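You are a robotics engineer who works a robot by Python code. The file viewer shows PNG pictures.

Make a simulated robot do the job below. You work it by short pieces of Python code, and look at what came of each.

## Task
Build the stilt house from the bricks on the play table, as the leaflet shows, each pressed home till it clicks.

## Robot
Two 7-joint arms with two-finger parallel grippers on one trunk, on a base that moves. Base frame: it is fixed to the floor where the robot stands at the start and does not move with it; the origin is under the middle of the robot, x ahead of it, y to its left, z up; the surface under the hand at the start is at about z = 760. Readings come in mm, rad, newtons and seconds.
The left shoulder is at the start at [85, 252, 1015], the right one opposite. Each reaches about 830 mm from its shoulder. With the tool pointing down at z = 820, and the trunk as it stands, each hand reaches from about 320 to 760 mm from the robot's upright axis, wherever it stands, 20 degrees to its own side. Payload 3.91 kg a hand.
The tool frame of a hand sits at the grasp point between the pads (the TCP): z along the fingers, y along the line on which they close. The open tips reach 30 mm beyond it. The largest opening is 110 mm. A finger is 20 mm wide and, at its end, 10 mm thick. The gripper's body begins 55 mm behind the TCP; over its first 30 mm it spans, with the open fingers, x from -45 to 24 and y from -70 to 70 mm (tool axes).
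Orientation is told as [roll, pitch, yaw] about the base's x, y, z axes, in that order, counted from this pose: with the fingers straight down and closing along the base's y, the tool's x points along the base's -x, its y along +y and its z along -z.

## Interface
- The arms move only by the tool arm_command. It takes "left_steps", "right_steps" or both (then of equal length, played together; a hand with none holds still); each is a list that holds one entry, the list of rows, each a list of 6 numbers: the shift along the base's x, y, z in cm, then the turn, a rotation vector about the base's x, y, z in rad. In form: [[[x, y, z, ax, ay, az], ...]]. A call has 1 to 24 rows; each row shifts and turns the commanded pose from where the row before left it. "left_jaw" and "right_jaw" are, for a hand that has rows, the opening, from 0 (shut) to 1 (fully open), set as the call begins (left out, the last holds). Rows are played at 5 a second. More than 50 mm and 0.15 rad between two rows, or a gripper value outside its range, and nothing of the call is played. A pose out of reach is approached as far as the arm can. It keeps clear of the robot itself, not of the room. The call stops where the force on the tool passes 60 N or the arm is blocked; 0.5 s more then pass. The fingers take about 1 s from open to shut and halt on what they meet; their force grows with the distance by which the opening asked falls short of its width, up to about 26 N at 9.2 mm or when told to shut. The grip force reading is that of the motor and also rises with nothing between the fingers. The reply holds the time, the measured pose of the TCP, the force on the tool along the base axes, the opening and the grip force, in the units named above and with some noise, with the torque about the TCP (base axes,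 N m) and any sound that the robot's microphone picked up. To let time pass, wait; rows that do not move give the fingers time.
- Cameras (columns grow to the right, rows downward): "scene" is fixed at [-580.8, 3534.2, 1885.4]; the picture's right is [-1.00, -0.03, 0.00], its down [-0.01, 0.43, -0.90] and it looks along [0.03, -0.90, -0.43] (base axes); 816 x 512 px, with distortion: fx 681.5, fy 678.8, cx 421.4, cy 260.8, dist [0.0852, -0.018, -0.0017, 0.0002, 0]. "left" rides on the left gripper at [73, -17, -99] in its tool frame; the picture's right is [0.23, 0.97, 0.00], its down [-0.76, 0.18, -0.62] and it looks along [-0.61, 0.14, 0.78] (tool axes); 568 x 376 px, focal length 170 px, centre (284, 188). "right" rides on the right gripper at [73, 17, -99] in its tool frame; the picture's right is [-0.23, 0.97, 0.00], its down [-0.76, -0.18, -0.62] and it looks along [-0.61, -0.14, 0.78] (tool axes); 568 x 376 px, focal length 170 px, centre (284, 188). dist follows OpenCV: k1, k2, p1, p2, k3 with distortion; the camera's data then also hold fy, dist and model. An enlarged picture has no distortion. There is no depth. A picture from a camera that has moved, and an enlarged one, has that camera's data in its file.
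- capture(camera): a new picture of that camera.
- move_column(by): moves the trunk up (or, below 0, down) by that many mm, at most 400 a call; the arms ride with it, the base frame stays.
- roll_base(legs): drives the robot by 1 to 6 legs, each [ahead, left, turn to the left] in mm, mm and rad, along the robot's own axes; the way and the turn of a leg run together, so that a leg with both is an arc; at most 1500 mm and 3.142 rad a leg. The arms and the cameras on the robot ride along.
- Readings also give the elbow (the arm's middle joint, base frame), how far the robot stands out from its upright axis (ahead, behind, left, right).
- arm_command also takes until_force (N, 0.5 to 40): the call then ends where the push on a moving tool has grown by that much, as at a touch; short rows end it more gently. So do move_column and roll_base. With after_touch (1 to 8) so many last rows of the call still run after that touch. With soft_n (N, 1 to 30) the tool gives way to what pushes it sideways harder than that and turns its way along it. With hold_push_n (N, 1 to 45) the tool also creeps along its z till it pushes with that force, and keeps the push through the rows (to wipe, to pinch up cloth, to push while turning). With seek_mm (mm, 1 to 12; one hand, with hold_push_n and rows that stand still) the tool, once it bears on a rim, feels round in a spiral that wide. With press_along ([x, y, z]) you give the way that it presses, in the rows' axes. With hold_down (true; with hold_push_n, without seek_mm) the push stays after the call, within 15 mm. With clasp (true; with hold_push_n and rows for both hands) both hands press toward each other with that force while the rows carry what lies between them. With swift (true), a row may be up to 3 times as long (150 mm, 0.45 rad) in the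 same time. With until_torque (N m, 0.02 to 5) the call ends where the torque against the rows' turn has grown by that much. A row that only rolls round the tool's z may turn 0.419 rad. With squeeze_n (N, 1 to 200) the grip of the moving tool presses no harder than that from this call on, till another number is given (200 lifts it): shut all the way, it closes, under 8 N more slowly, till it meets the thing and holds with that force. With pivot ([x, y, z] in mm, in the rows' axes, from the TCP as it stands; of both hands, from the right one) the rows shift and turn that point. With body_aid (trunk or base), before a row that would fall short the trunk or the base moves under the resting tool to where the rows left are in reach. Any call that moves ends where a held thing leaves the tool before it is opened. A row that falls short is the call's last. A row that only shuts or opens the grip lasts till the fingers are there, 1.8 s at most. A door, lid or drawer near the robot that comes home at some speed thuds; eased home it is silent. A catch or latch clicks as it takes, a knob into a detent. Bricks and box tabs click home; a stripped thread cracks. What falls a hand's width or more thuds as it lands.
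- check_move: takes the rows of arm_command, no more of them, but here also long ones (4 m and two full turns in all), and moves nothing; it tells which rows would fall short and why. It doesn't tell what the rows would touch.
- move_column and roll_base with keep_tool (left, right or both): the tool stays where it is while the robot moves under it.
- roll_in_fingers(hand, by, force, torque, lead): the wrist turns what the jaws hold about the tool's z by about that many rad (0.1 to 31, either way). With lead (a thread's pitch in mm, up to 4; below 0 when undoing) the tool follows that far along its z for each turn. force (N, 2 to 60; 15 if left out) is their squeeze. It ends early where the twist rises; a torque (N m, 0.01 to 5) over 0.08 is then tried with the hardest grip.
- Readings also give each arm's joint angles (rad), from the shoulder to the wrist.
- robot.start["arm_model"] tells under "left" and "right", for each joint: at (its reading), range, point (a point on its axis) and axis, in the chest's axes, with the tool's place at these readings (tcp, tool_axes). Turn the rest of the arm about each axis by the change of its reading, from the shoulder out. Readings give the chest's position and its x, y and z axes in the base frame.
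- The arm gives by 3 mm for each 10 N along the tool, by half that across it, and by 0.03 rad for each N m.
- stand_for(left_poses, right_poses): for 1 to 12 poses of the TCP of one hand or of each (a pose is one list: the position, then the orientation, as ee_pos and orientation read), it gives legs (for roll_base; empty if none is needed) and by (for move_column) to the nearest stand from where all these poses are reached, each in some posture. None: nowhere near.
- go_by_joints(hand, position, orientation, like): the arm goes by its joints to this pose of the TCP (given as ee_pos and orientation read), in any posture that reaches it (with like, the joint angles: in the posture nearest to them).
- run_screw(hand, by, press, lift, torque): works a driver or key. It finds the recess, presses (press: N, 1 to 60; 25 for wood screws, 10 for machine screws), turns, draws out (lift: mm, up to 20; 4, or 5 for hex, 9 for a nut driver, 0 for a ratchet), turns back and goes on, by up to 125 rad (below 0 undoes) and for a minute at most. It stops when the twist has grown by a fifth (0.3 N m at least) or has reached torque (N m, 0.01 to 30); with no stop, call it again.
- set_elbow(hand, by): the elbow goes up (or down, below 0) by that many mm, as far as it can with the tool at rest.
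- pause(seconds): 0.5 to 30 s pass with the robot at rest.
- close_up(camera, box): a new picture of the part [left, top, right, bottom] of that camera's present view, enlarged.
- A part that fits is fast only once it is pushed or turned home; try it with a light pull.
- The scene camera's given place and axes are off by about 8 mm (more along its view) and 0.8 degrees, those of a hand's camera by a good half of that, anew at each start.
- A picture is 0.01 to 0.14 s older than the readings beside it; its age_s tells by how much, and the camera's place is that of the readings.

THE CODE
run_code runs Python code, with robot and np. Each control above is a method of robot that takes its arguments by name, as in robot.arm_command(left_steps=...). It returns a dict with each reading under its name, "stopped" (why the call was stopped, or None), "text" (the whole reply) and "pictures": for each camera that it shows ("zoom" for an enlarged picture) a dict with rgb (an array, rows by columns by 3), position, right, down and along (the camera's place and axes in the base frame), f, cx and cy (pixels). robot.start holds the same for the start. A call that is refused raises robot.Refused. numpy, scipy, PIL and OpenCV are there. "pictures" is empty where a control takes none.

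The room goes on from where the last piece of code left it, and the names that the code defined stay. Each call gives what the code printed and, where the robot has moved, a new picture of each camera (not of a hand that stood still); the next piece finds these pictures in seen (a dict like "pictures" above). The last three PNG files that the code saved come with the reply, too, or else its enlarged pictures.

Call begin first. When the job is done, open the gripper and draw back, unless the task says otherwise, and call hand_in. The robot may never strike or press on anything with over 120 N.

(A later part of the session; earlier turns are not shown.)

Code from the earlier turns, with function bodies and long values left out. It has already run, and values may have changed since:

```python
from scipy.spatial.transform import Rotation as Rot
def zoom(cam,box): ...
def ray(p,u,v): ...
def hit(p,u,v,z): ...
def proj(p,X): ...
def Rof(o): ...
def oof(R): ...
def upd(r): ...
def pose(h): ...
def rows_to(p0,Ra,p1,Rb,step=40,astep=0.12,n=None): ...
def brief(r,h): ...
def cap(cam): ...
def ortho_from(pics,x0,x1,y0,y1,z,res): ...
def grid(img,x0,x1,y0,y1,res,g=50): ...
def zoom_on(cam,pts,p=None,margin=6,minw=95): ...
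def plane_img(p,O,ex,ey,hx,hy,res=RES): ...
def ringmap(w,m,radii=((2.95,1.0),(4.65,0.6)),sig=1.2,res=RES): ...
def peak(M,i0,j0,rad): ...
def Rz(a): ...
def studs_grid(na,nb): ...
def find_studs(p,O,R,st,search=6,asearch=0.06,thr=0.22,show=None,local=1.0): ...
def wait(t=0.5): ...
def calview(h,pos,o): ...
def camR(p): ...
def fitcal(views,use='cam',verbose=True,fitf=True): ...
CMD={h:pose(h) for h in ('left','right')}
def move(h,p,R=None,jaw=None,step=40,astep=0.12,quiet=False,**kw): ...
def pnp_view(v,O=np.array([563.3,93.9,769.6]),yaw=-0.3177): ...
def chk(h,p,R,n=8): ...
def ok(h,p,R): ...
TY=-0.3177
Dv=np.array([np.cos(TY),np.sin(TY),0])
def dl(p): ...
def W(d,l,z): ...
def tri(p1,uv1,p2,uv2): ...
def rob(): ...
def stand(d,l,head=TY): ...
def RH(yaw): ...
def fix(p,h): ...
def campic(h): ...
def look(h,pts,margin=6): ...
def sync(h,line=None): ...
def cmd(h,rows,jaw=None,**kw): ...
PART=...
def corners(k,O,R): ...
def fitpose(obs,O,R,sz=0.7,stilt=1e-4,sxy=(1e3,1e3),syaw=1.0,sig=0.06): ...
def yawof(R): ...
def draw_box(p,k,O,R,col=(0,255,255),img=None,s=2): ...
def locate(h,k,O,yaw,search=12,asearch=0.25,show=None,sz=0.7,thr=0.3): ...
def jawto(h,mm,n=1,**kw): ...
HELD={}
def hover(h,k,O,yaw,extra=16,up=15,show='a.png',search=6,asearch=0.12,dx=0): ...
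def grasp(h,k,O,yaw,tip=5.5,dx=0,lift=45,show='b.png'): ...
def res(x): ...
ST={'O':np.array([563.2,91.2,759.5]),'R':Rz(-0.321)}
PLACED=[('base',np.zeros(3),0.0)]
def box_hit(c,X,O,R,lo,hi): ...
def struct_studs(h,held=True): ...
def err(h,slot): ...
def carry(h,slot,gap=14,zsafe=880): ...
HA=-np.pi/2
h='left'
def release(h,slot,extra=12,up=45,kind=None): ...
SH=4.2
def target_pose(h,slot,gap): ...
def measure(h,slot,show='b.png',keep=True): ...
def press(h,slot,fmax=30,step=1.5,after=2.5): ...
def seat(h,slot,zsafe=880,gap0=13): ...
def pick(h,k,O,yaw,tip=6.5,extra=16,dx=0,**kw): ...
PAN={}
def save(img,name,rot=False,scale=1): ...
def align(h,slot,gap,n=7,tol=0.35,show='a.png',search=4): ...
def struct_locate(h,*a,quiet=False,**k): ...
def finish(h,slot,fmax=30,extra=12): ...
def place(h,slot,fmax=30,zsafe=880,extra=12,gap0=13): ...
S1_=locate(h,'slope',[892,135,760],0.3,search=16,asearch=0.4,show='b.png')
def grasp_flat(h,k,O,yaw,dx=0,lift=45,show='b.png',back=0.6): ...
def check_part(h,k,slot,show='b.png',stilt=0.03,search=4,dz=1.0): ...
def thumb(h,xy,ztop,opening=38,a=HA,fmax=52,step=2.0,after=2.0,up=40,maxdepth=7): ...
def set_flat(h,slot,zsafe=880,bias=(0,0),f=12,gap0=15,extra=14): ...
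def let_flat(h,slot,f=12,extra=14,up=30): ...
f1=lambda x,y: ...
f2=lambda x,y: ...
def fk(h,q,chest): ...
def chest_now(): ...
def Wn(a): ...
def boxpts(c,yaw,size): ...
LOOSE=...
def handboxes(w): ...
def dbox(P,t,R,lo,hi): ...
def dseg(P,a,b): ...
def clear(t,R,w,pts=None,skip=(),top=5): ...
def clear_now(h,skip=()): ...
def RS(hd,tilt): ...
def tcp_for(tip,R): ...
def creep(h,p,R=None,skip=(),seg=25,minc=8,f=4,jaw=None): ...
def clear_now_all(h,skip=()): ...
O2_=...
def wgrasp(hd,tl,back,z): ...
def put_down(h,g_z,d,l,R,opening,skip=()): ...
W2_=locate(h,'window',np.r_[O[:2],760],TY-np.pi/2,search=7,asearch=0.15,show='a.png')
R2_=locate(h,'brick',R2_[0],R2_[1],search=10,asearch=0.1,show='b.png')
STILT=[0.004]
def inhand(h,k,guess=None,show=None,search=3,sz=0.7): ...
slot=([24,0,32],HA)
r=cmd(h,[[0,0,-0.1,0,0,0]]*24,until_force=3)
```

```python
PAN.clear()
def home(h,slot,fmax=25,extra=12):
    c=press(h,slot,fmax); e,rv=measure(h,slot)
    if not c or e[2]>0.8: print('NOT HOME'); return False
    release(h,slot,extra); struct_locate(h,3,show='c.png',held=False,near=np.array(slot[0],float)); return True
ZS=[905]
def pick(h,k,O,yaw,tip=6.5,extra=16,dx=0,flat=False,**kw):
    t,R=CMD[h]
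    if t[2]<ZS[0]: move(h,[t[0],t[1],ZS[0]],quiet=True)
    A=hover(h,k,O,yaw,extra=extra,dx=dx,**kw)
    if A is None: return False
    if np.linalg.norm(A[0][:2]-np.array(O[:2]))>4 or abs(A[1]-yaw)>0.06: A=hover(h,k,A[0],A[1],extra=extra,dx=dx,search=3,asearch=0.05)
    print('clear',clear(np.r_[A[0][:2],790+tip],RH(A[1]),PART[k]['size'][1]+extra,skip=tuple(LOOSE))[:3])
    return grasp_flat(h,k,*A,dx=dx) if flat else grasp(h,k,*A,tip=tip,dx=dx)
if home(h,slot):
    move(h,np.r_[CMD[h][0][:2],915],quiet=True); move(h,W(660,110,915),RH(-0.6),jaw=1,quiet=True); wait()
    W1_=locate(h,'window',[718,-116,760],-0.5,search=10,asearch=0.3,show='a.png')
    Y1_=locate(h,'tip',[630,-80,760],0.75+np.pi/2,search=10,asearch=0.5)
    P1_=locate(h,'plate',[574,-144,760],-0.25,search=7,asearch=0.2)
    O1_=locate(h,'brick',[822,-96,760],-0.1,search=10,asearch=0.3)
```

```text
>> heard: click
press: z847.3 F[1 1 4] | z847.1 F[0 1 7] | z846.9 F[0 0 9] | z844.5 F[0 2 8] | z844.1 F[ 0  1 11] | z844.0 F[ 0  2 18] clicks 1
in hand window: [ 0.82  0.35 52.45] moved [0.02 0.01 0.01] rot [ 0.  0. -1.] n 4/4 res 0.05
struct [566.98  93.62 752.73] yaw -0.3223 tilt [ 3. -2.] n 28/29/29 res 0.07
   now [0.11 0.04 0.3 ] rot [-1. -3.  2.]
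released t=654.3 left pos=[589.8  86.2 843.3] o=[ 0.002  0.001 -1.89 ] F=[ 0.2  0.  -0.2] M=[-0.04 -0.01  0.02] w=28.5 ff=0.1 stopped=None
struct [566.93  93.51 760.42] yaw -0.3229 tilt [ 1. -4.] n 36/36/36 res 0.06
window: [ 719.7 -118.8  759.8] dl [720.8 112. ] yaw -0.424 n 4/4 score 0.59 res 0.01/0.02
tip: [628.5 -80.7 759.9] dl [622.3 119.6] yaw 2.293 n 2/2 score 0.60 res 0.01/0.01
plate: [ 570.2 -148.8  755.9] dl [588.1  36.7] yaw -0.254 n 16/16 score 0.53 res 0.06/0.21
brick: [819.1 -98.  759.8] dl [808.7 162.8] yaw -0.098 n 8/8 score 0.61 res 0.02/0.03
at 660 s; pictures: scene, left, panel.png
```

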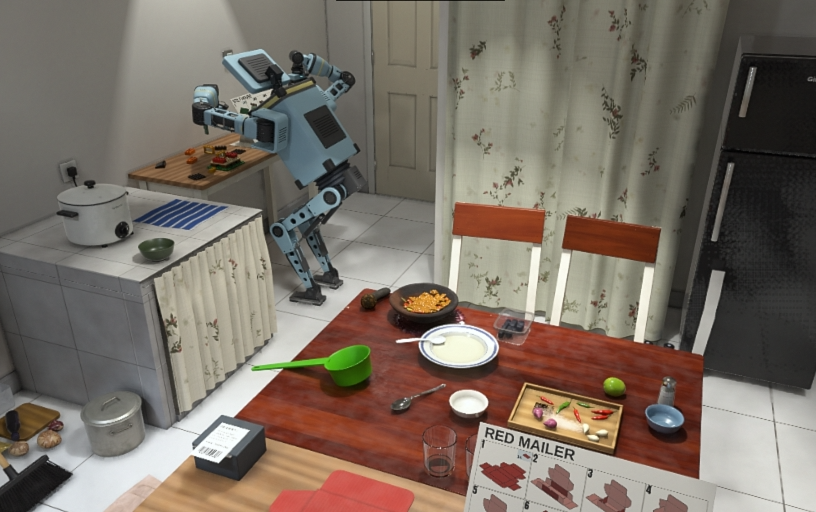

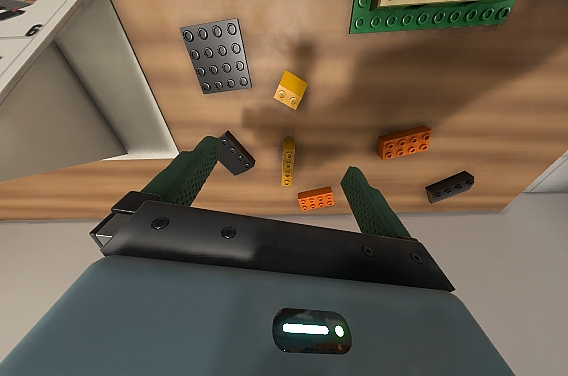

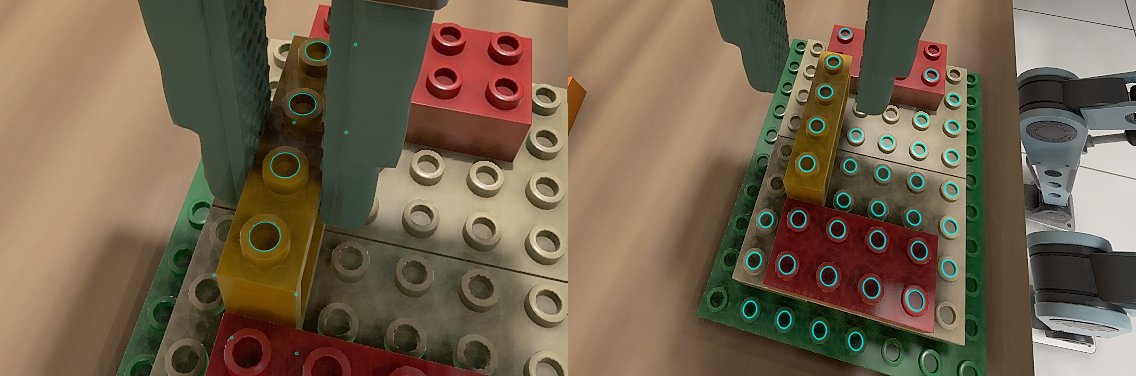

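```python
PAN.clear()
slot=([-24,0,32],HA)
def drop_in(h,slot,gap_hi,gap_lo,bias=(0,0),zsafe=925,tol=0.22):
    k=HELD[h][0]; s2=(np.array(slot[0],float)+[bias[0],bias[1],0],slot[1])
    if not carry(h,s2,gap_hi,zsafe): print('NO CARRY'); return False
    wait(); inhand(h,k,show='b.png')
    if not align(h,s2,gap_hi,n=3,tol=0.8,search=6): print('NOT ALIGNED'); return False
    r=move(h,CMD[h][0]-[0,0,err(h,slot)[0][2]-gap_lo],step=4,quiet=True,until_force=4)
    if r['stopped'] or not align(h,s2,gap_lo,tol=tol): print('NOT ALIGNED 2'); return False
    n=int(min(24,(gap_lo+2)/0.7)); r=cmd(h,[[0,0,-(gap_lo+2)/n/10,0,0,0]]*n,until_force=3); print(brief(r,h)[:130]); wait()
    e,rv=measure(h,slot,keep=False)
    good=np.hypot(*e[:2])<0.9 and e[2]<4.5
    if not good: print('NOT SEATED')
    return good
if pick(h,'window',W1_[0],W1_[1],tip=23,extra=18) and drop_in(h,slot,32,22): print(home(h,slot,extra=10))
```

```text
window: [ 719.5 -118.8  759.7] dl [720.6 111.9] yaw -0.419 n 4/4 score 0.59 res 0.02/0.02
clear [(89, 'wrist-wall'), (104, 'back-wall'), (107, 'wrist-leaf')]
t=665.7 left pos=[ 719.  -119.2  811. ] o=[ 0.004  0.    -0.425] F=[-0.2 -0.7 -1. ] M=[0.   0.02 0.02] w=14.5 ff=25.7 stopped=None
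t=666.7 left pos=[ 719.2 -118.6  856.8] o=[ 0.003 -0.001 -0.426] F=[ 0.5 -0.2 -0.1] M=[ 0.04  0.01 -0.02] w=14.5 ff=26.0 stopped=None
in hand window: [ 0.07  0.39 52.32] moved [-0.07  0.39  0.68] rot [ 0. -0.  5.] n 4/4 res 0.05
in hand window: [ 0.17  0.35 52.14] moved [-0.1  -0.04  0.18] rot [-0. -0. -2.] n 4/4 res 0.06
   err [-1.11 -0.82 32.93] rot [-2.  3. -4.]  n 31/32/32 res 0.06
   err [ 0.42  0.81 32.86] rot [-2.  3. -4.]  n 32/32/32 res 0.08
   err [ 0.43  0.76 32.89] rot [-2.  3. -4.]  n 32/32/32 res 0.09
   err [ 0.82  0.03 22.06] rot [-2.  3. -4.]  n 29/29/29 res 0.06
   err [ 0.87  0.03 22.05] rot [-1.  3. -4.]  n 29/29/29 res 0.07
   err [-0.44  0.66 21.99] rot [-1.  3. -3.]  n 28/29/29 res 0.10
   err [-0.1  -0.34 21.98] rot [-1.  3. -4.]  n 29/29/29 res 0.09
t=683.7 left pos=[545.9  99.9 846.8] o=[-0.006  0.001 -1.899] F=[ 0.2  0.3 -0.7] M=[-0.03  0.03  0.05] w=14.5 ff=25.9 stopped=stop
in hand window: [ 0.19  0.36 52.1 ] moved [-0.02  0.    0.04] rot [ 0.  0. -0.] n 4/4 res 0.06
struct [566.96  93.28 759.21] yaw -0.3273 tilt [-2. -1.] n 29/29/29 res 0.08
   now [0.27 0.17 3.53] rot [-1.  3.  2.]
  >> heard: click
press: z846.7 F[-1  0  5] | z846.6 F[1 1 8] | z846.3 F[-1  2 10] | z846.0 F[ 0  1 10] | z844.7 F[ 0  1 11] | z844.7 F[-1  2 18] clicks 1
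in hand window: [ 0.19  0.34 52.07] moved [ 0.   -0.01  0.03] rot [-0.  0.  0.] n 4/4 res 0.06
struct [566.83  93.35 752.28] yaw -0.3268 tilt [ 2. -3.] n 29/29/29 res 0.07
   now [0.27 0.16 0.39] rot [-2. -1.  2.]
released t=691.3 left pos=[545.8 100.7 844.8] o=[-0.002  0.001 -1.898] F=[ 0.8  0.2 -0.6] M=[-0.01  0.04 -0.03] w=25.7 ff=0.0 stopped=None
struct [566.86  93.13 759.55] yaw -0.3269 tilt [-2. -2.] n 34/36/36 res 0.10
True
at 693 s; pictures: scene, left, panel.png
```

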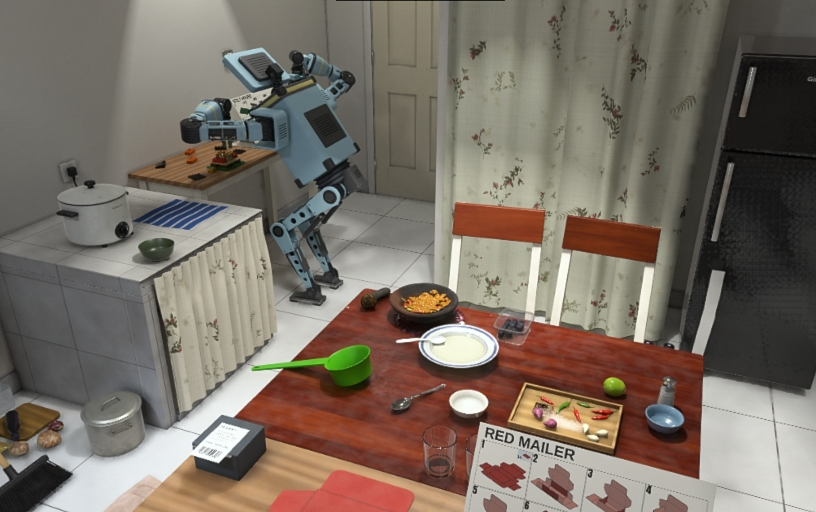

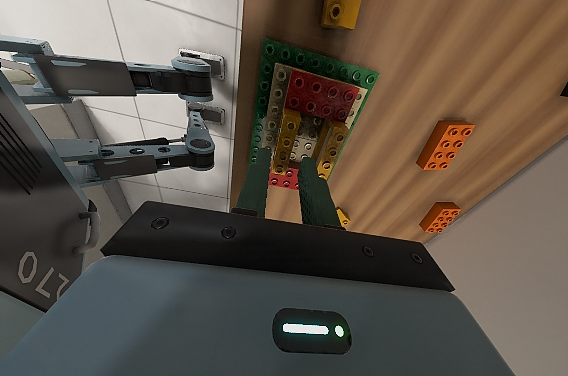

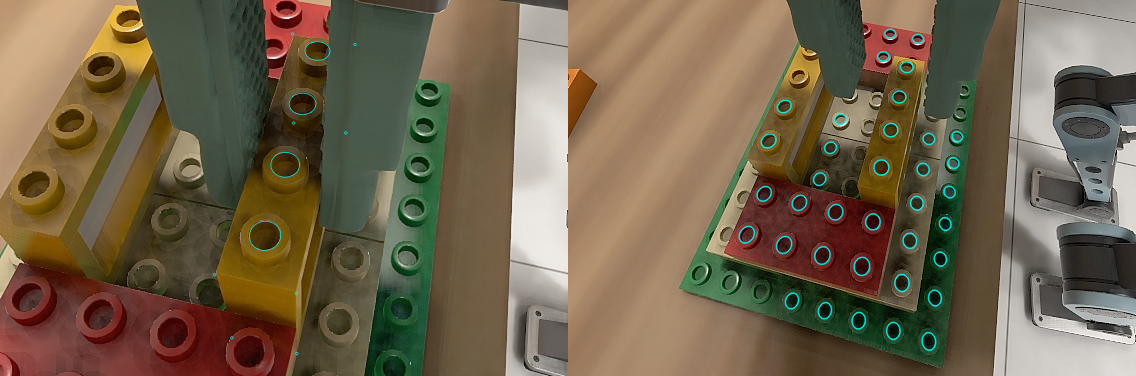

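```python
PAN.clear()
slot=([0,-48,51.2],HA)
if pick(h,'brick',O2_[0],O2_[1],extra=16) and drop_in(h,slot,32,22,bias=(0,-0.3),zsafe=915,tol=0.28): print(home(h,slot,fmax=27))
```

```text
brick: [756.   52.7 759.5] dl [701.7 286.2] yaw -0.084 n 8/8 score 0.63 res 0.04/0.06
clear [(92, 'body-table'), (108, 'wrist-wall'), (116, 'back-wall')]
t=702.9 left pos=[756.9  54.3 796.5] o=[ 0.002  0.003 -0.085] F=[ 0.1 -0.2  0.2] M=[ 0.02 -0.01 -0.01] w=62.4 ff=25.7 stopped=None
t=703.9 left pos=[756.9  53.7 841.4] o=[ 0.002  0.003 -0.085] F=[0.2 0.8 0.2] M=[ 0.01 -0.02 -0.01] w=62.4 ff=25.9 stopped=None
in hand brick: [-0.21  0.35 36.63] moved [ 0.21  0.35 -0.13] rot [-0. -0. -3.] n 8/8 res 0.06
in hand brick: [-0.25  0.42 36.73] moved [ 0.04  0.07 -0.1 ] rot [-0. -0.  1.] n 8/8 res 0.05
   err [ 0.56  0.8  31.3 ] rot [-3. -6.  4.]  n 31/34/34 res 0.11
   err [ 0.56  0.75 31.14] rot [-3. -6.  4.]  n 32/34/34 res 0.10
   err [ 0.13  0.06 31.52] rot [-3. -5.  4.]  n 32/34/34 res 0.12
   err [-0.64 -0.28 22.3 ] rot [-2. -4.  4.]  n 32/34/34 res 0.09
   err [-0.56 -0.27 22.34] rot [-2. -5.  4.]  n 30/34/34 res 0.09
   err [ 0.3   0.07 22.36] rot [-3. -6. -5.]  n 32/34/34 res 0.10
   err [ 0.32  0.1  22.34] rot [-3. -5.  4.]  n 33/34/34 res 0.10
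t=721.6 left pos=[551.9  47.8 850.9] o=[ 0.004 -0.001 -1.891] F=[-0.3 -0.7  0.9] M=[-0.01 -0.03  0.  ] w=62.4 ff=25.9 stopped=stop
in hand brick: [-0.28  0.43 36.75] moved [ 0.03  0.01 -0.03] rot [-0. -0.  0.] n 8/8 res 0.05
struct [565.94  92.51 759.85] yaw -0.3255 tilt [ 5. -5.] n 21/21/21 res 0.11
   now [ 0.12 -0.09  3.24] rot [-3. -8.  2.]
  >> heard: click
press: z850.9 F[0 0 2] | z850.8 F[0 1 7] | z850.6 F[-1  1 12] | z850.5 F[ 0  2 15] | z850.4 F[ 0  2 16] | z850.1 F[-2  3 21] | z850.0 F[-1  3 23] | z847.7 F[ 0  2 20] | z847.5 F[-2  3 26] | z847.1 F[ 0  4 29] clicks 1
in hand brick: [-0.33  0.49 36.21] moved [0.05 0.05 0.54] rot [-0. -0.  4.] n 8/8 res 0.06
struct [565.68  92.83 748.04] yaw -0.3254 tilt [ 9. -8.] n 21/21/21 res 0.11
   now [ 0.32 -0.29 -0.34] rot [ -5. -12.   5.]
released t=732.8 left pos=[553.2  46.9 846.7] o=[ 0.001 -0.006 -1.891] F=[ 0.2 -0.2 -0.4] M=[ 0.03  0.   -0.02] w=76.5 ff=0.1 stopped=None
struct [566.84  92.39 761.12] yaw -0.3254 tilt [ 1. -8.] n 34/36/36 res 0.11
True
at 735 s; pictures: scene, left, panel.png
```

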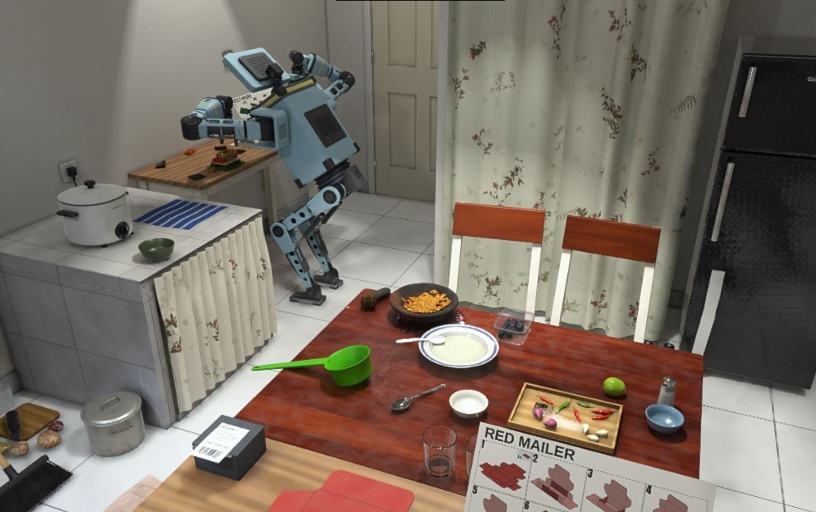

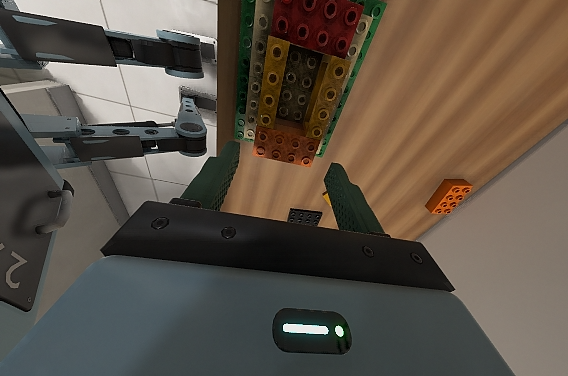

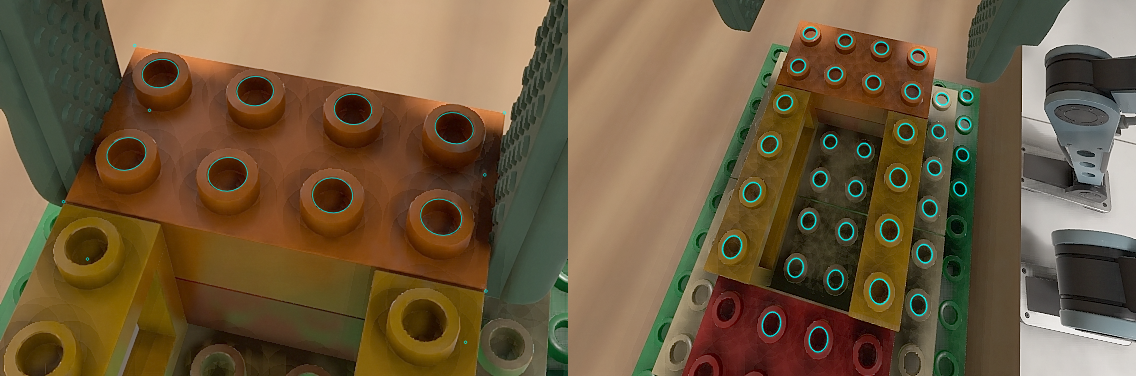

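```python
PAN.clear()
LOOSE={'s2':boxpts([685,-198,760],-1.37,[48,64,24]),'p1':boxpts([572,-144,760],-0.25,[64,64,11]),'y1':boxpts(Y1_[0],0.75,[32,32,24]),
 'house':boxpts(np.r_[ST['O'][:2],760],TY,[100,132,76]),'s1':boxpts(S1_[0],S1_[1],[48,64,24]),'o1':boxpts(O1_[0],O1_[1],[32,64,24])}
move(h,np.r_[CMD[h][0][:2],915],quiet=True)
R=Rof([0,-0.25,O1_[1]]); g=tcp_for(np.r_[O1_[0][:2],767],R)
move(h,W(720,163,900),R,jaw=80/110,quiet=True)
if creep(h,g+[0,0,40],R,seg=40,skip=('o1',)):
    wait(); O1_=locate(h,'brick',O1_[0],O1_[1],search=5,asearch=0.1,show='a.png')
    R=Rof([0,-0.25,O1_[1]]); g=tcp_for(np.r_[O1_[0][:2],767],R)
    if creep(h,g+[0,0,35],R,skip=('o1',)) and creep(h,g,R,skip=('o1',)):
        jawto(h,0); r=wait(); print(brief(r,h)); gz=pose(h)[0][2]
        t,Rt=CMD[h]; HELD[h]=('brick',Rt.T@(O1_[0]-t),Rt.T@Rz(O1_[1])); LOOSE.pop('o1')
        if creep(h,g+[0,0,30]-10*Dv): O1_=put_down(h,gz,700,230,R,80)
```

```text
at [802.3 161.6 834.6] clear [(38, 'body-wall'), (38, 'back-wall'), (52, 'f2-wall')] (66, 'fore-wall') elbow [ 524.6  356.  1008.9]
brick: [819.4 -99.3 760.5] dl [809.4 161.7] yaw -0.098 n 8/8 score 0.63 res 0.03/0.04
at [802.1 160.9 829.1] clear [(39, 'body-wall'), (39, 'back-wall'), (52, 'f2-wall')] (65, 'fore-wall') elbow [ 522.6  354.1 1006.6]
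at [801.4 161.6 794.1] clear [(39, 'body-wall'), (39, 'back-wall'), (52, 'f2-wall')] (65, 'fore-wall') elbow [523.5 356.  987.2]
t=749.6 left pos=[813.7 -97.1 795.8] o=[ 0.003 -0.251 -0.097] F=[0.5 0.6 0.3] M=[-0.02  0.    0.01] w=62.7 ff=25.8 stopped=None
at [791.9 162.2 826.1] clear [(49, 'body-wall'), (49, 'back-wall'), (64, 'f2-wall')] (75, 'fore-wall') elbow [ 527.8  368.1 1008.4]
[(92, 'cam-house'), (101, 'f2-y1'), (120, 'body-house')]
at [699.7 232.4 802.5] clear [(37, 'cam-house'), (83, 'cam-y1'), (84, 'f2-y1')] (95, 'fore-house') elbow [496.5 483.3 995.7]
t=760.5 left pos=[737.9   0.2 795.6] o=[ 0.003 -0.251 -0.1  ] F=[-1.3  0.7  0.4] M=[0.02 0.01 0.01] w=62.7 ff=26.2 stopped=stopped in row 16 (left hand): the force on the tool changed by as much as was asked; the commanded pose now lies on the row's line, as far along as the tool got
brick: [744.1  -0.8 759.8] dl [707.1 231.7] yaw -0.099 n 8/8 score 0.64 res 0.01/0.03
at 764 s; pictures: scene, left, panel.png
```

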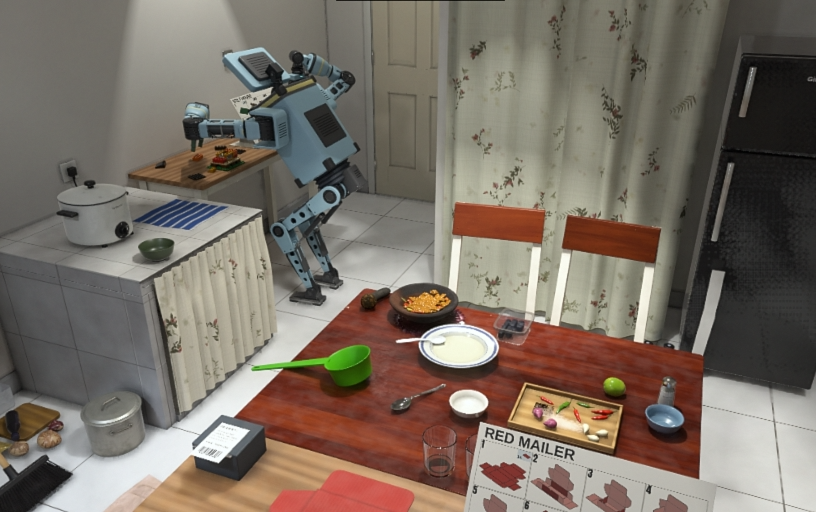

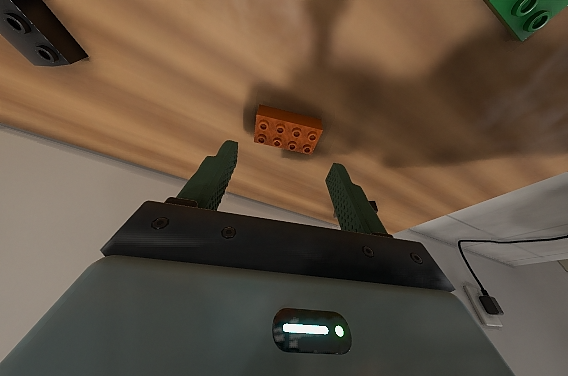

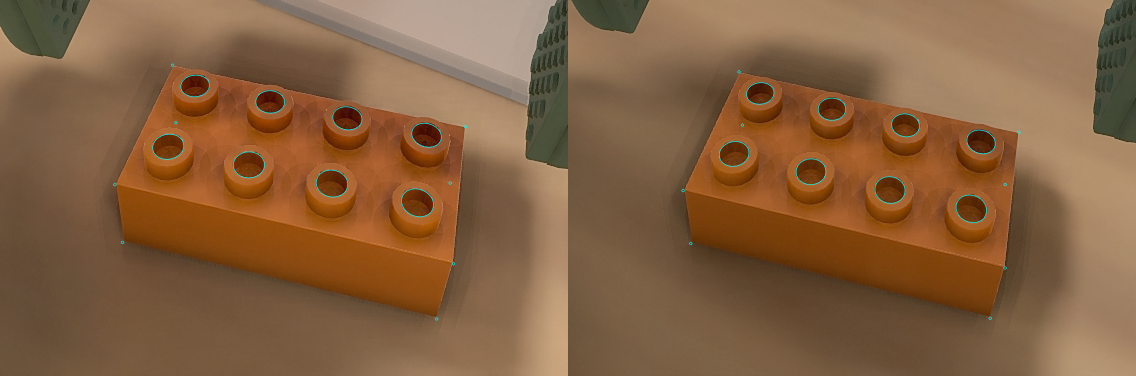

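```python
PAN.clear()
slot=([0,48,51.2],HA)
if pick(h,'brick',O1_[0],O1_[1],extra=16) and drop_in(h,slot,32,22,bias=(0,0.25),zsafe=915,tol=0.28): print(home(h,slot,fmax=27))
```

```text
brick: [743.9  -0.2 759.7] dl [706.7 232.2] yaw -0.100 n 8/8 score 0.62 res 0.02/0.04
clear [(92, 'body-table'), (103, 'wrist-wall'), (112, 'back-wall')]
t=770.4 left pos=[745.2   0.8 796. ] o=[-0.001 -0.002 -0.098] F=[-0.8  0.3 -0.5] M=[ 0.01 -0.01 -0.02] w=62.4 ff=25.7 stopped=None
t=771.4 left pos=[745.    1.1 841.1] o=[-0.001 -0.002 -0.098] F=[-0.4  0.5 -0.5] M=[-0.04 -0.02  0.  ] w=62.4 ff=25.8 stopped=None
in hand brick: [-0.09  0.34 36.47] moved [0.09 0.34 0.03] rot [-0. -0. -1.] n 8/8 res 0.05
in hand brick: [-0.11  0.39 36.54] moved [ 0.02  0.05 -0.07] rot [-0. -0.  0.] n 8/8 res 0.05
   err [-0.14 -0.52 33.54] rot [-2. -1. -2.]  n 13/13/13 res 0.07
   err [-0.2  -0.47 31.49] rot [-2. -1. -3.]  n 13/13/13 res 0.06
   err [-0.07 -0.38 22.87] rot [-5. -2. -1.]  n 17/17/17 res 0.08
   err [-0.42  0.62 22.88] rot [-5. -2. -1.]  n 17/17/17 res 0.10
   err [-0.02 -0.45 22.82] rot [-5. -2. -1.]  n 17/17/17 res 0.10
   err [-0.37  0.61 22.82] rot [-5. -2. -1.]  n 17/17/17 res 0.10
   err [-0.34  0.47 22.76] rot [-5. -2. -1.]  n 17/17/17 res 0.11
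   err [ 0.01 -0.5  22.76] rot [-5. -2. -1.]  n 17/17/17 res 0.09
t=789.9 left pos=[584.5 138.3 852. ] o=[ 0.001 -0.001 -1.895] F=[-0.1 -1.   1. ] M=[-0.02 -0.01  0.03] w=62.4 ff=26.1 stopped=stop
in hand brick: [-0.13  0.41 36.57] moved [ 0.02  0.01 -0.02] rot [-0. -0.  0.] n 8/8 res 0.05
struct [566.54  91.66 760.25] yaw -0.3244 tilt [ 1. -4.] n 17/17/17 res 0.10
   now [0.98 0.4  3.79] rot [-4. -3. -0.]
NOT SEATED
at 790 s; pictures: scene, left, panel.png
```

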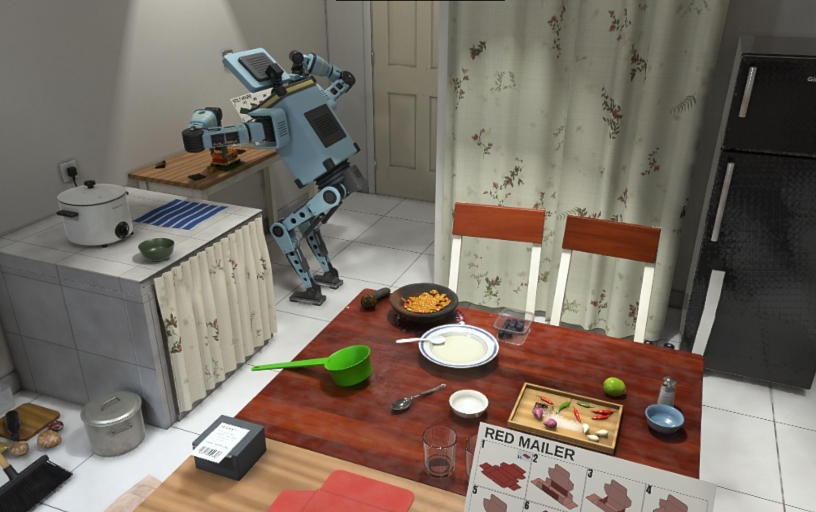

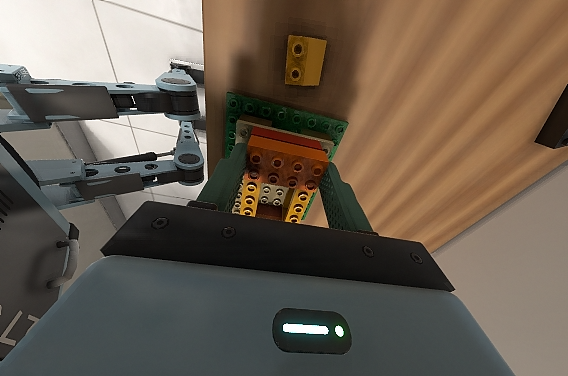

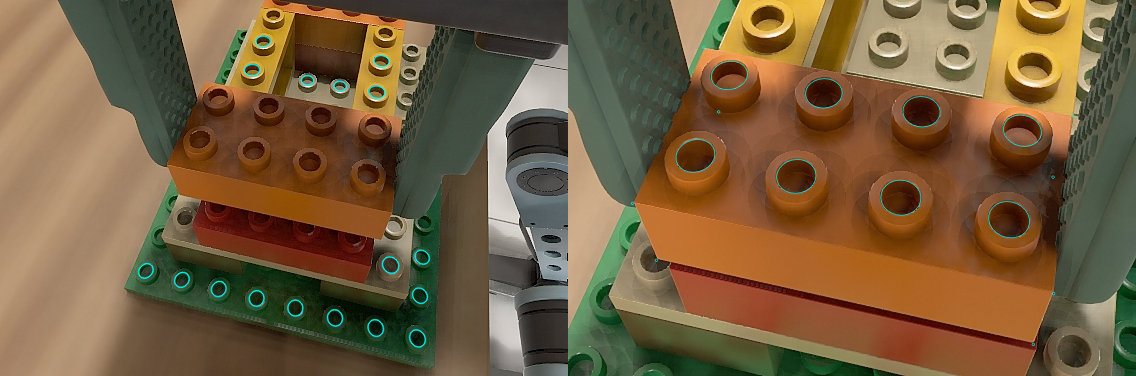

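```python
PAN.clear()
def nudge(h,slot,e,n=3):
    for i in range(n):
        d=ST['R']@np.array([-e[0]*0.8,-e[1]*0.8,-0.6])
        cmd(h,[list(d/10)+[0,0,0]]+[[0]*6]*2); r=wait(); print(r[h+'_force'])
        e,rv=measure(h,slot)
        if np.hypot(*e[:2])<0.6: return True
    return False
if nudge(h,slot,np.array([0.98,0.4])): print(home(h,slot,fmax=27))
```

```text
[-0.2, 0.2, 0.5]
in hand brick: [-0.12  0.4  36.53] moved [-0.01 -0.01  0.04] rot [-0. -0. -0.] n 8/8 res 0.05
struct [566.65  91.68 759.7 ] yaw -0.3250 tilt [ 3. -5.] n 15/16/16 res 0.06
   now [-0.06  0.05  3.78] rot [-4. -5.  0.]
  >> heard: click
press: z849.6 F[-1  0  5] | z849.4 F[0 1 7] | z849.3 F[0 1 9] | z849.1 F[-1  2 14] | z849.7 F[-1  2 16] | z847.1 F[ 0  3 16] | z846.7 F[ 2  3 18] clicks 1
in hand brick: [-0.12  0.42 36.52] moved [0.   0.02 0.01] rot [-0. -0.  0.] n 8/8 res 0.06
struct [566.45  91.98 752.36] yaw -0.3263 tilt [ 6. -4.] n 14/14/14 res 0.06
   now [ 0.07 -0.28 -0.28] rot [-3. -7.  2.]
released t=799.9 left pos=[582.3 138.4 845.6] o=[ 0.    -0.003 -1.894] F=[-0.5 -0.3  0.4] M=[-0.02 -0.03  0.  ] w=76.3 ff=0.0 stopped=None
struct [567.17  92.42 761.07] yaw -0.3250 tilt [-0. -5.] n 36/36/36 res 0.06
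True
at 802 s; pictures: scene, left, panel.png
```

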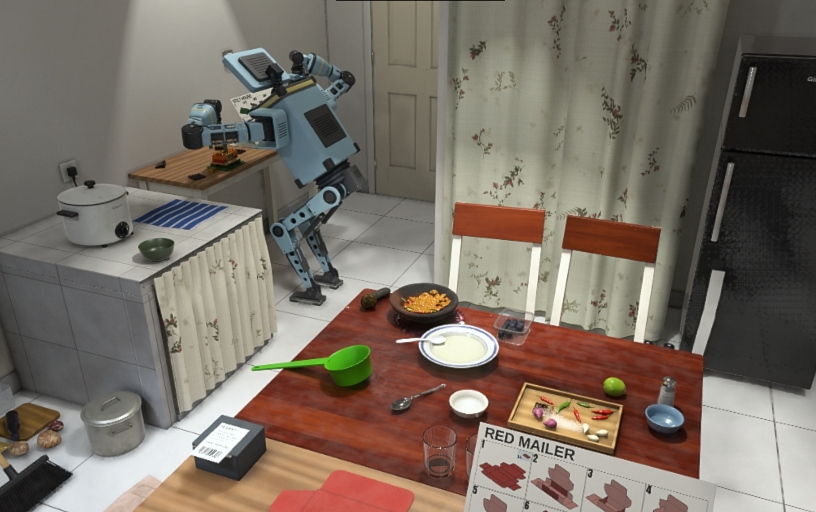

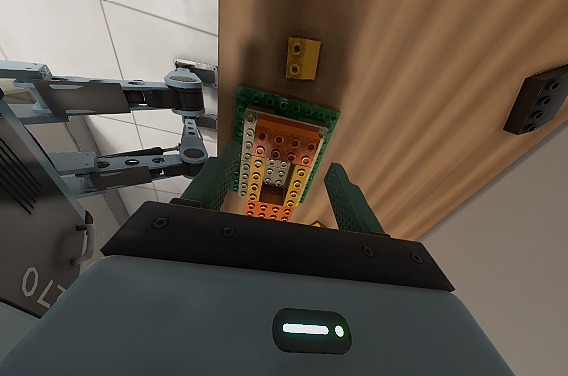

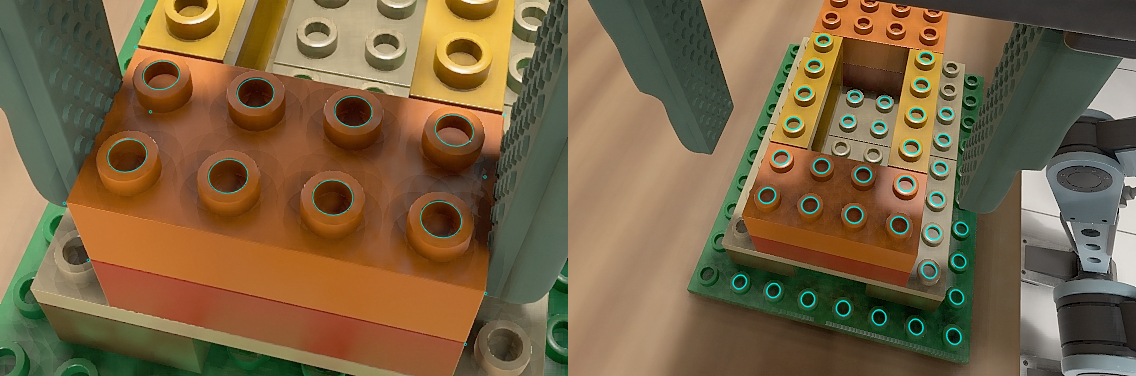

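```python
PAN.clear()
def pick_flat(h,k,O,yaw,extra=18):
    t,R=CMD[h]
    if t[2]<ZS[0]: move(h,[t[0],t[1],ZS[0]],quiet=True)
    A=hover(h,k,O,yaw,extra=extra,up=25,search=7)
    if A is None: return False
    print('clear',clear_now(h)[:3])
    A=(np.r_[A[0][:2],np.clip(A[0][2],759,761)],A[1])
    return grasp_flat(h,k,*A)
ZS[0]=915
slot=([0,-32,70.4],HA)
if pick_flat(h,'plate',np.array([573,-146,760.]),-0.254-np.pi/2):
    if drop_in(h,slot,16,8,zsafe=915,tol=0.3): let_flat(h,slot,extra=16)
```

```text
plate: [ 571.2 -149.7  761.2] dl [589.3  36.2] yaw -1.824 n 16/16 score 0.51 res 0.05/0.13
clear [(24, 'f2-p1'), (26, 'f1-p1'), (31, 'f1-s2')]
table t=810.4 left pos=[ 571.3 -147.4  789.5] o=[ 0.     0.    -1.825] F=[ 0.2 -0.1  0.1] M=[0.   0.01 0.  ] w=81.8 ff=0.1 stopped=stopped in row 8 (left hand): the force on the tool changed by as much as was asked; the commanded pose now lies on the row's line, as far along as the tool got
plate: [ 570.6 -150.2  759.7] dl [589.   35.6] yaw -1.824 n 16/16 score 0.55 res 0.04/0.09
tips over bottom 0.43
t=812.8 left pos=[ 570.9 -149.3  791. ] o=[ 0.002  0.002 -1.825] F=[-0.2 -0.3  3.4] M=[-0.04 -0.04  0.01] w=62.8 ff=25.9 stopped=None
t=814.2 left pos=[ 571.1 -148.2  836.3] o=[ 0.002  0.002 -1.825] F=[ 0.1 -0.7 -0.5] M=[ 0.    0.02 -0.04] w=62.8 ff=25.8 stopped=None
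in hand plate: [-0.54  0.37 31.37] moved [-0.08  0.77 -0.94] rot [-0. -0. -0.] n 16/16 res 0.05
in hand plate: [-0.56  0.37 31.38] moved [ 0.02 -0.   -0.01] rot [-0. -0.  0.] n 16/16 res 0.06
   err [ 0.11  0.3  17.34] rot [1. 3. 4.]  n 27/30/30 res 0.08
   err [ 0.05  0.29 16.27] rot [ 1.  3. -5.]  n 29/30/30 res 0.06
   err [ 0.06  0.32 16.31] rot [1. 3. 4.]  n 28/30/30 res 0.08
   err [0.01 0.16 8.11] rot [1. 3. 3.]  n 22/23/23 res 0.06
t=824.4 left pos=[557.9  63.3 865.9] o=[-0.003  0.002 -1.895] F=[-0.2 -0.7  0.6] M=[ 0.   -0.01 -0.03] w=62.8 ff=26.3 stopped=stop
in hand plate: [-0.57  0.38 31.39] moved [ 0.01  0.   -0.01] rot [-0. -0. -0.] n 16/16 res 0.06
struct [566.88  91.61 760.25] yaw -0.3272 tilt [-1.  2.] n 23/23/23 res 0.08
   now [0.17 0.04 3.8 ] rot [2. 2. 3.]
press: z865.9 F[0 0 3] | z865.5 F[0 1 6] | z865.4 F[ 0  1 10] | z865.1 F[ 0  1 14] clicks 0
in hand plate: [-0.57  0.38 31.39] moved [ 0. -0.  0.] rot [-0. -0.  0.] n 16/16 res 0.08
struct [566.7   91.91 754.96] yaw -0.3251 tilt [ 1. -2.] n 23/23/23 res 0.06
   now [0.13 0.04 3.2 ] rot [-1. -1.  1.]
released t=830.2 left pos=[557.5  62.7 864.5] o=[ 0.    -0.001 -1.897] F=[ 0.5  0.  -0.5] M=[-0.02 -0.04  0.01] w=79.9 ff=0.0 stopped=None
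struct [567.06  91.57 760.88] yaw -0.3252 tilt [ 1. -0.] n 27/29/29 res 0.08
plate: off [ 0.06 -0.1   3.19] rot [-4.  7. -2.] corner gaps [3.3 2.8 3.5 3.1] n 16/16 res 0.06
at 832 s; pictures: scene, left, panel.png
```

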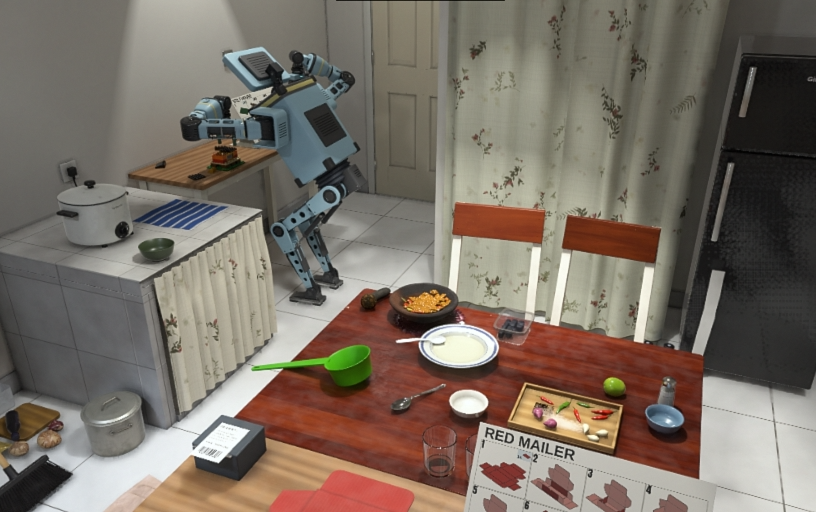

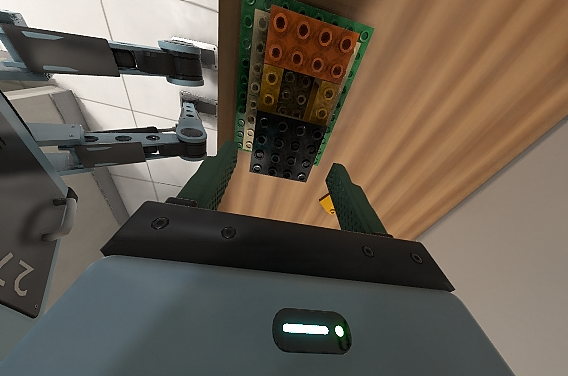

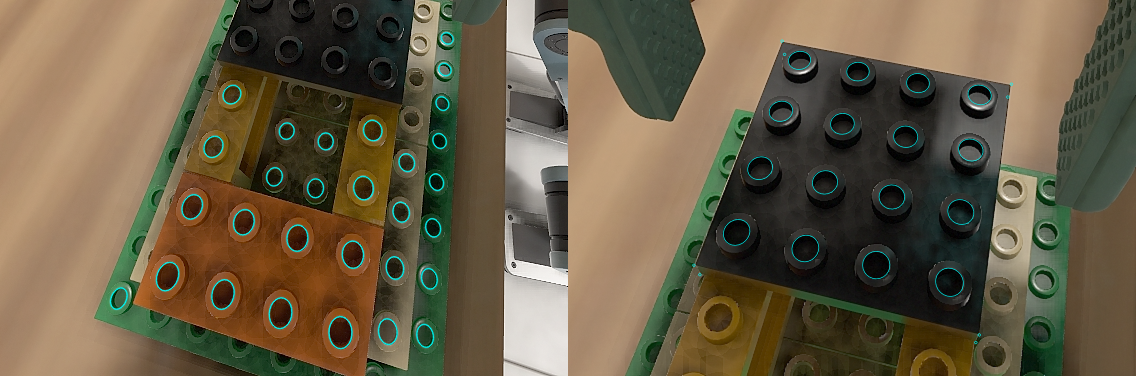

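```python
PAN.clear()
c=thumb(h,(0,-35),76.8+SH,opening=37,up=30,fmax=50)
jawto(h,90); wait()
e=check_part(h,'plate',slot,dz=0)
if c and e[2]<0.7:
    PLACED.append(('plate',np.array(slot[0],float),slot[1])); print('placed')
    move(h,np.r_[CMD[h][0][:2],925],quiet=True); move(h,W(540,440,910),RH(-0.6),jaw=1,quiet=True); wait()
    P2_=locate(h,'plate',[652,296,760],-0.72,search=7,asearch=0.3)
    Y2_=locate(h,'tip',[606,207,760],-0.15,search=10,asearch=0.5,show='c.png')
```

```text
touch at 2.1 over home; stopped True
  >> heard: click
thumb: 2.0:[ 1  2 11] 1.9:[ 1  1 17] 1.7:[ 0  3 23] 1.8:[ 1  3 28] 0.5:[ 0  4 27] 0.4:[-1  3 32] 0.3:[ 0  4 38] 0.3:[-2  4 42] clicks 1 stopped None
struct [567.    91.66 758.81] yaw -0.3255 tilt [ 2. -1.] n 26/30/30 res 0.08
plate: off [ 0.1  -0.14  0.25] rot [-4. -1. -2.] corner gaps [0.1 0.1 0.4 0.4] n 16/16 res 0.05
placed
plate: [651.9 294.5 759.5] dl [527.3 483.4] yaw -0.713 n 16/16 score 0.55 res 0.04/0.40
tip: [606.2 202.6 759.9] dl [512.6 381.8] yaw -0.178 n 2/2 score 0.55 res 0.01/0.01
at 852 s; pictures: scene, left, panel.png
```

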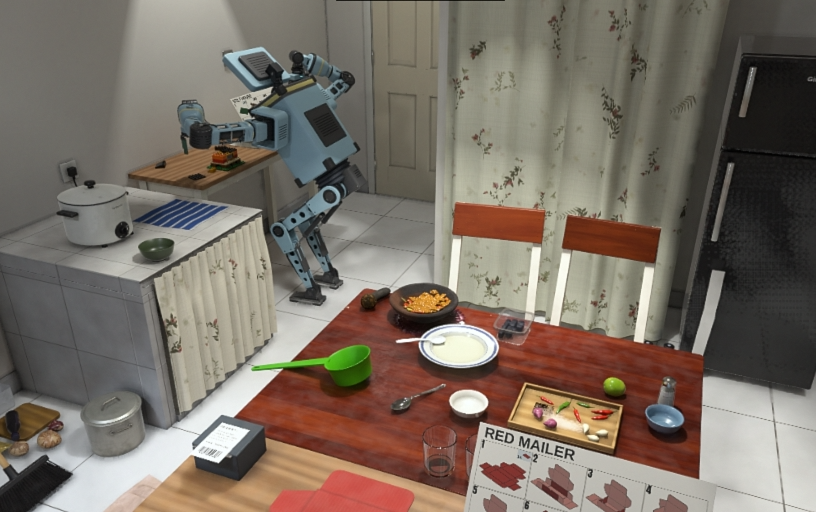

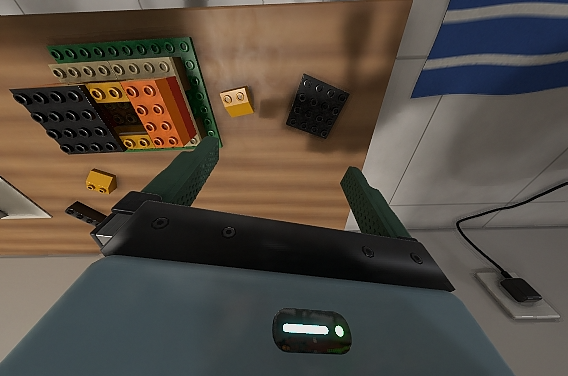

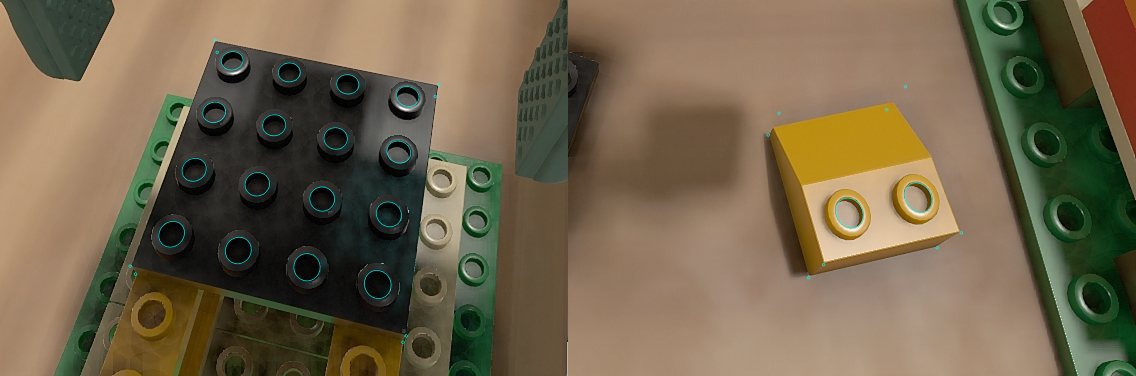

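```python
PAN.clear()
slot=([0,32,70.4],HA)
if pick_flat(h,'plate',P2_[0],P2_[1]-np.pi/2):
    if drop_in(h,slot,18,9.5,bias=(0,0.25),zsafe=915,tol=0.28): let_flat(h,slot,extra=16)
```

```text
plate: [652.4 295.  759.2] dl [527.6 484.1] yaw -2.291 n 16/16 score 0.55 res 0.04/0.10
clear [(101, 'body-house'), (112, 'back-house'), (121, 'body-table')]
table t=861.8 left pos=[652.5 295.6 790.9] o=[-0.002 -0.002 -2.291] F=[-0.4 -0.2  0.2] M=[ 0.03  0.01 -0.02] w=81.5 ff=0.1 stopped=stopped in row 8 (left hand): the force on the tool changed by as much as was asked; the commanded pose now lies on the row's line, as far along as the tool got
plate: [652.8 294.9 761. ] dl [528.1 484. ] yaw -2.289 n 16/16 score 0.55 res 0.04/0.09
tips over bottom 0.53
t=864.1 left pos=[652.5 295.5 790.9] o=[-0.002 -0.002 -2.291] F=[0.4 0.1 0.2] M=[0.03 0.03 0.02] w=62.9 ff=26.1 stopped=None
t=865.5 left pos=[652.7 297.3 835.6] o=[-0.002 -0.002 -2.291] F=[ 0.3 -0.3  0.1] M=[-0.02  0.02 -0.01] w=62.9 ff=26.0 stopped=None
in hand plate: [ 0.21  0.34 30.48] moved [-0.06 -0.08  0.05] rot [-0. -0.  1.] n 16/16 res 0.04
in hand plate: [ 0.09  0.39 30.57] moved [ 0.12  0.05 -0.09] rot [-0. -0. -0.] n 16/16 res 0.05
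   err [ 0.11  0.81 15.35] rot [-1. -0. -5.]  n 16/16/16 res 0.07
   err [ 0.4   0.03 18.35] rot [-3. -2.  5.]  n 16/16/16 res 0.06
   err [ 0.28 -0.35  9.76] rot [ 1. -4.  5.]  n 11/11/11 res 0.04
   err [ 0.4  -0.23  9.71] rot [ 0. -2. -3.]  n 12/12/12 res 0.06
   err [-0.62 -0.69  9.68] rot [ 2. -3. -3.]  n 11/11/11 res 0.05
   err [ 0.37 -0.16  9.66] rot [-1. -3. -4.]  n 12/12/12 res 0.07
t=878.3 left pos=[577.5 123.1 865.3] o=[ 0.002 -0.004 -1.899] F=[0.  0.3 0.2] M=[-0.02  0.    0.01] w=62.9 ff=25.8 stopped=stopped
in hand plate: [ 0.11  0.38 30.54] moved [-0.02 -0.01  0.03] rot [-0. -0. -0.] n 16/16 res 0.04
struct [567.02  91.35 760.25] yaw -0.3222 tilt [ 0. -1.] n 15/15/15 res 0.08
   now [0.15 0.63 4.09] rot [-1. -2. -4.]
press: z865.2 F[1 0 2] | z865.1 F[1 1 7] | z864.3 F[ 0  1 10] | z864.2 F[ 0  1 12] | z864.1 F[ 1  1 16] clicks 0
in hand plate: [ 0.13  0.38 30.52] moved [-0.02  0.    0.02] rot [-0. -0. -0.] n 16/16 res 0.05
struct [566.85  92.16 753.92] yaw -0.3270 tilt [ 5. -1.] n 12/12/12 res 0.06
   now [ 0.09 -0.18  2.99] rot [ 0. -6.  0.]
released t=885.4 left pos=[578.5 123.  862.4] o=[ 0.002  0.    -1.899] F=[ 0.6 -0.9  0.2] M=[ 0.   -0.01 -0.02] w=80.0 ff=0.0 stopped=None
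struct [566.69  91.75 760.4 ] yaw -0.3263 tilt [ 4. -2.] n 24/25/25 res 0.06
plate: off [ 0.07 -0.15  3.07] rot [-2.  1. -2.] corner gaps [3.  3.  3.2 3.1] n 16/16 res 0.04
at 887 s; pictures: scene, left, panel.png
```

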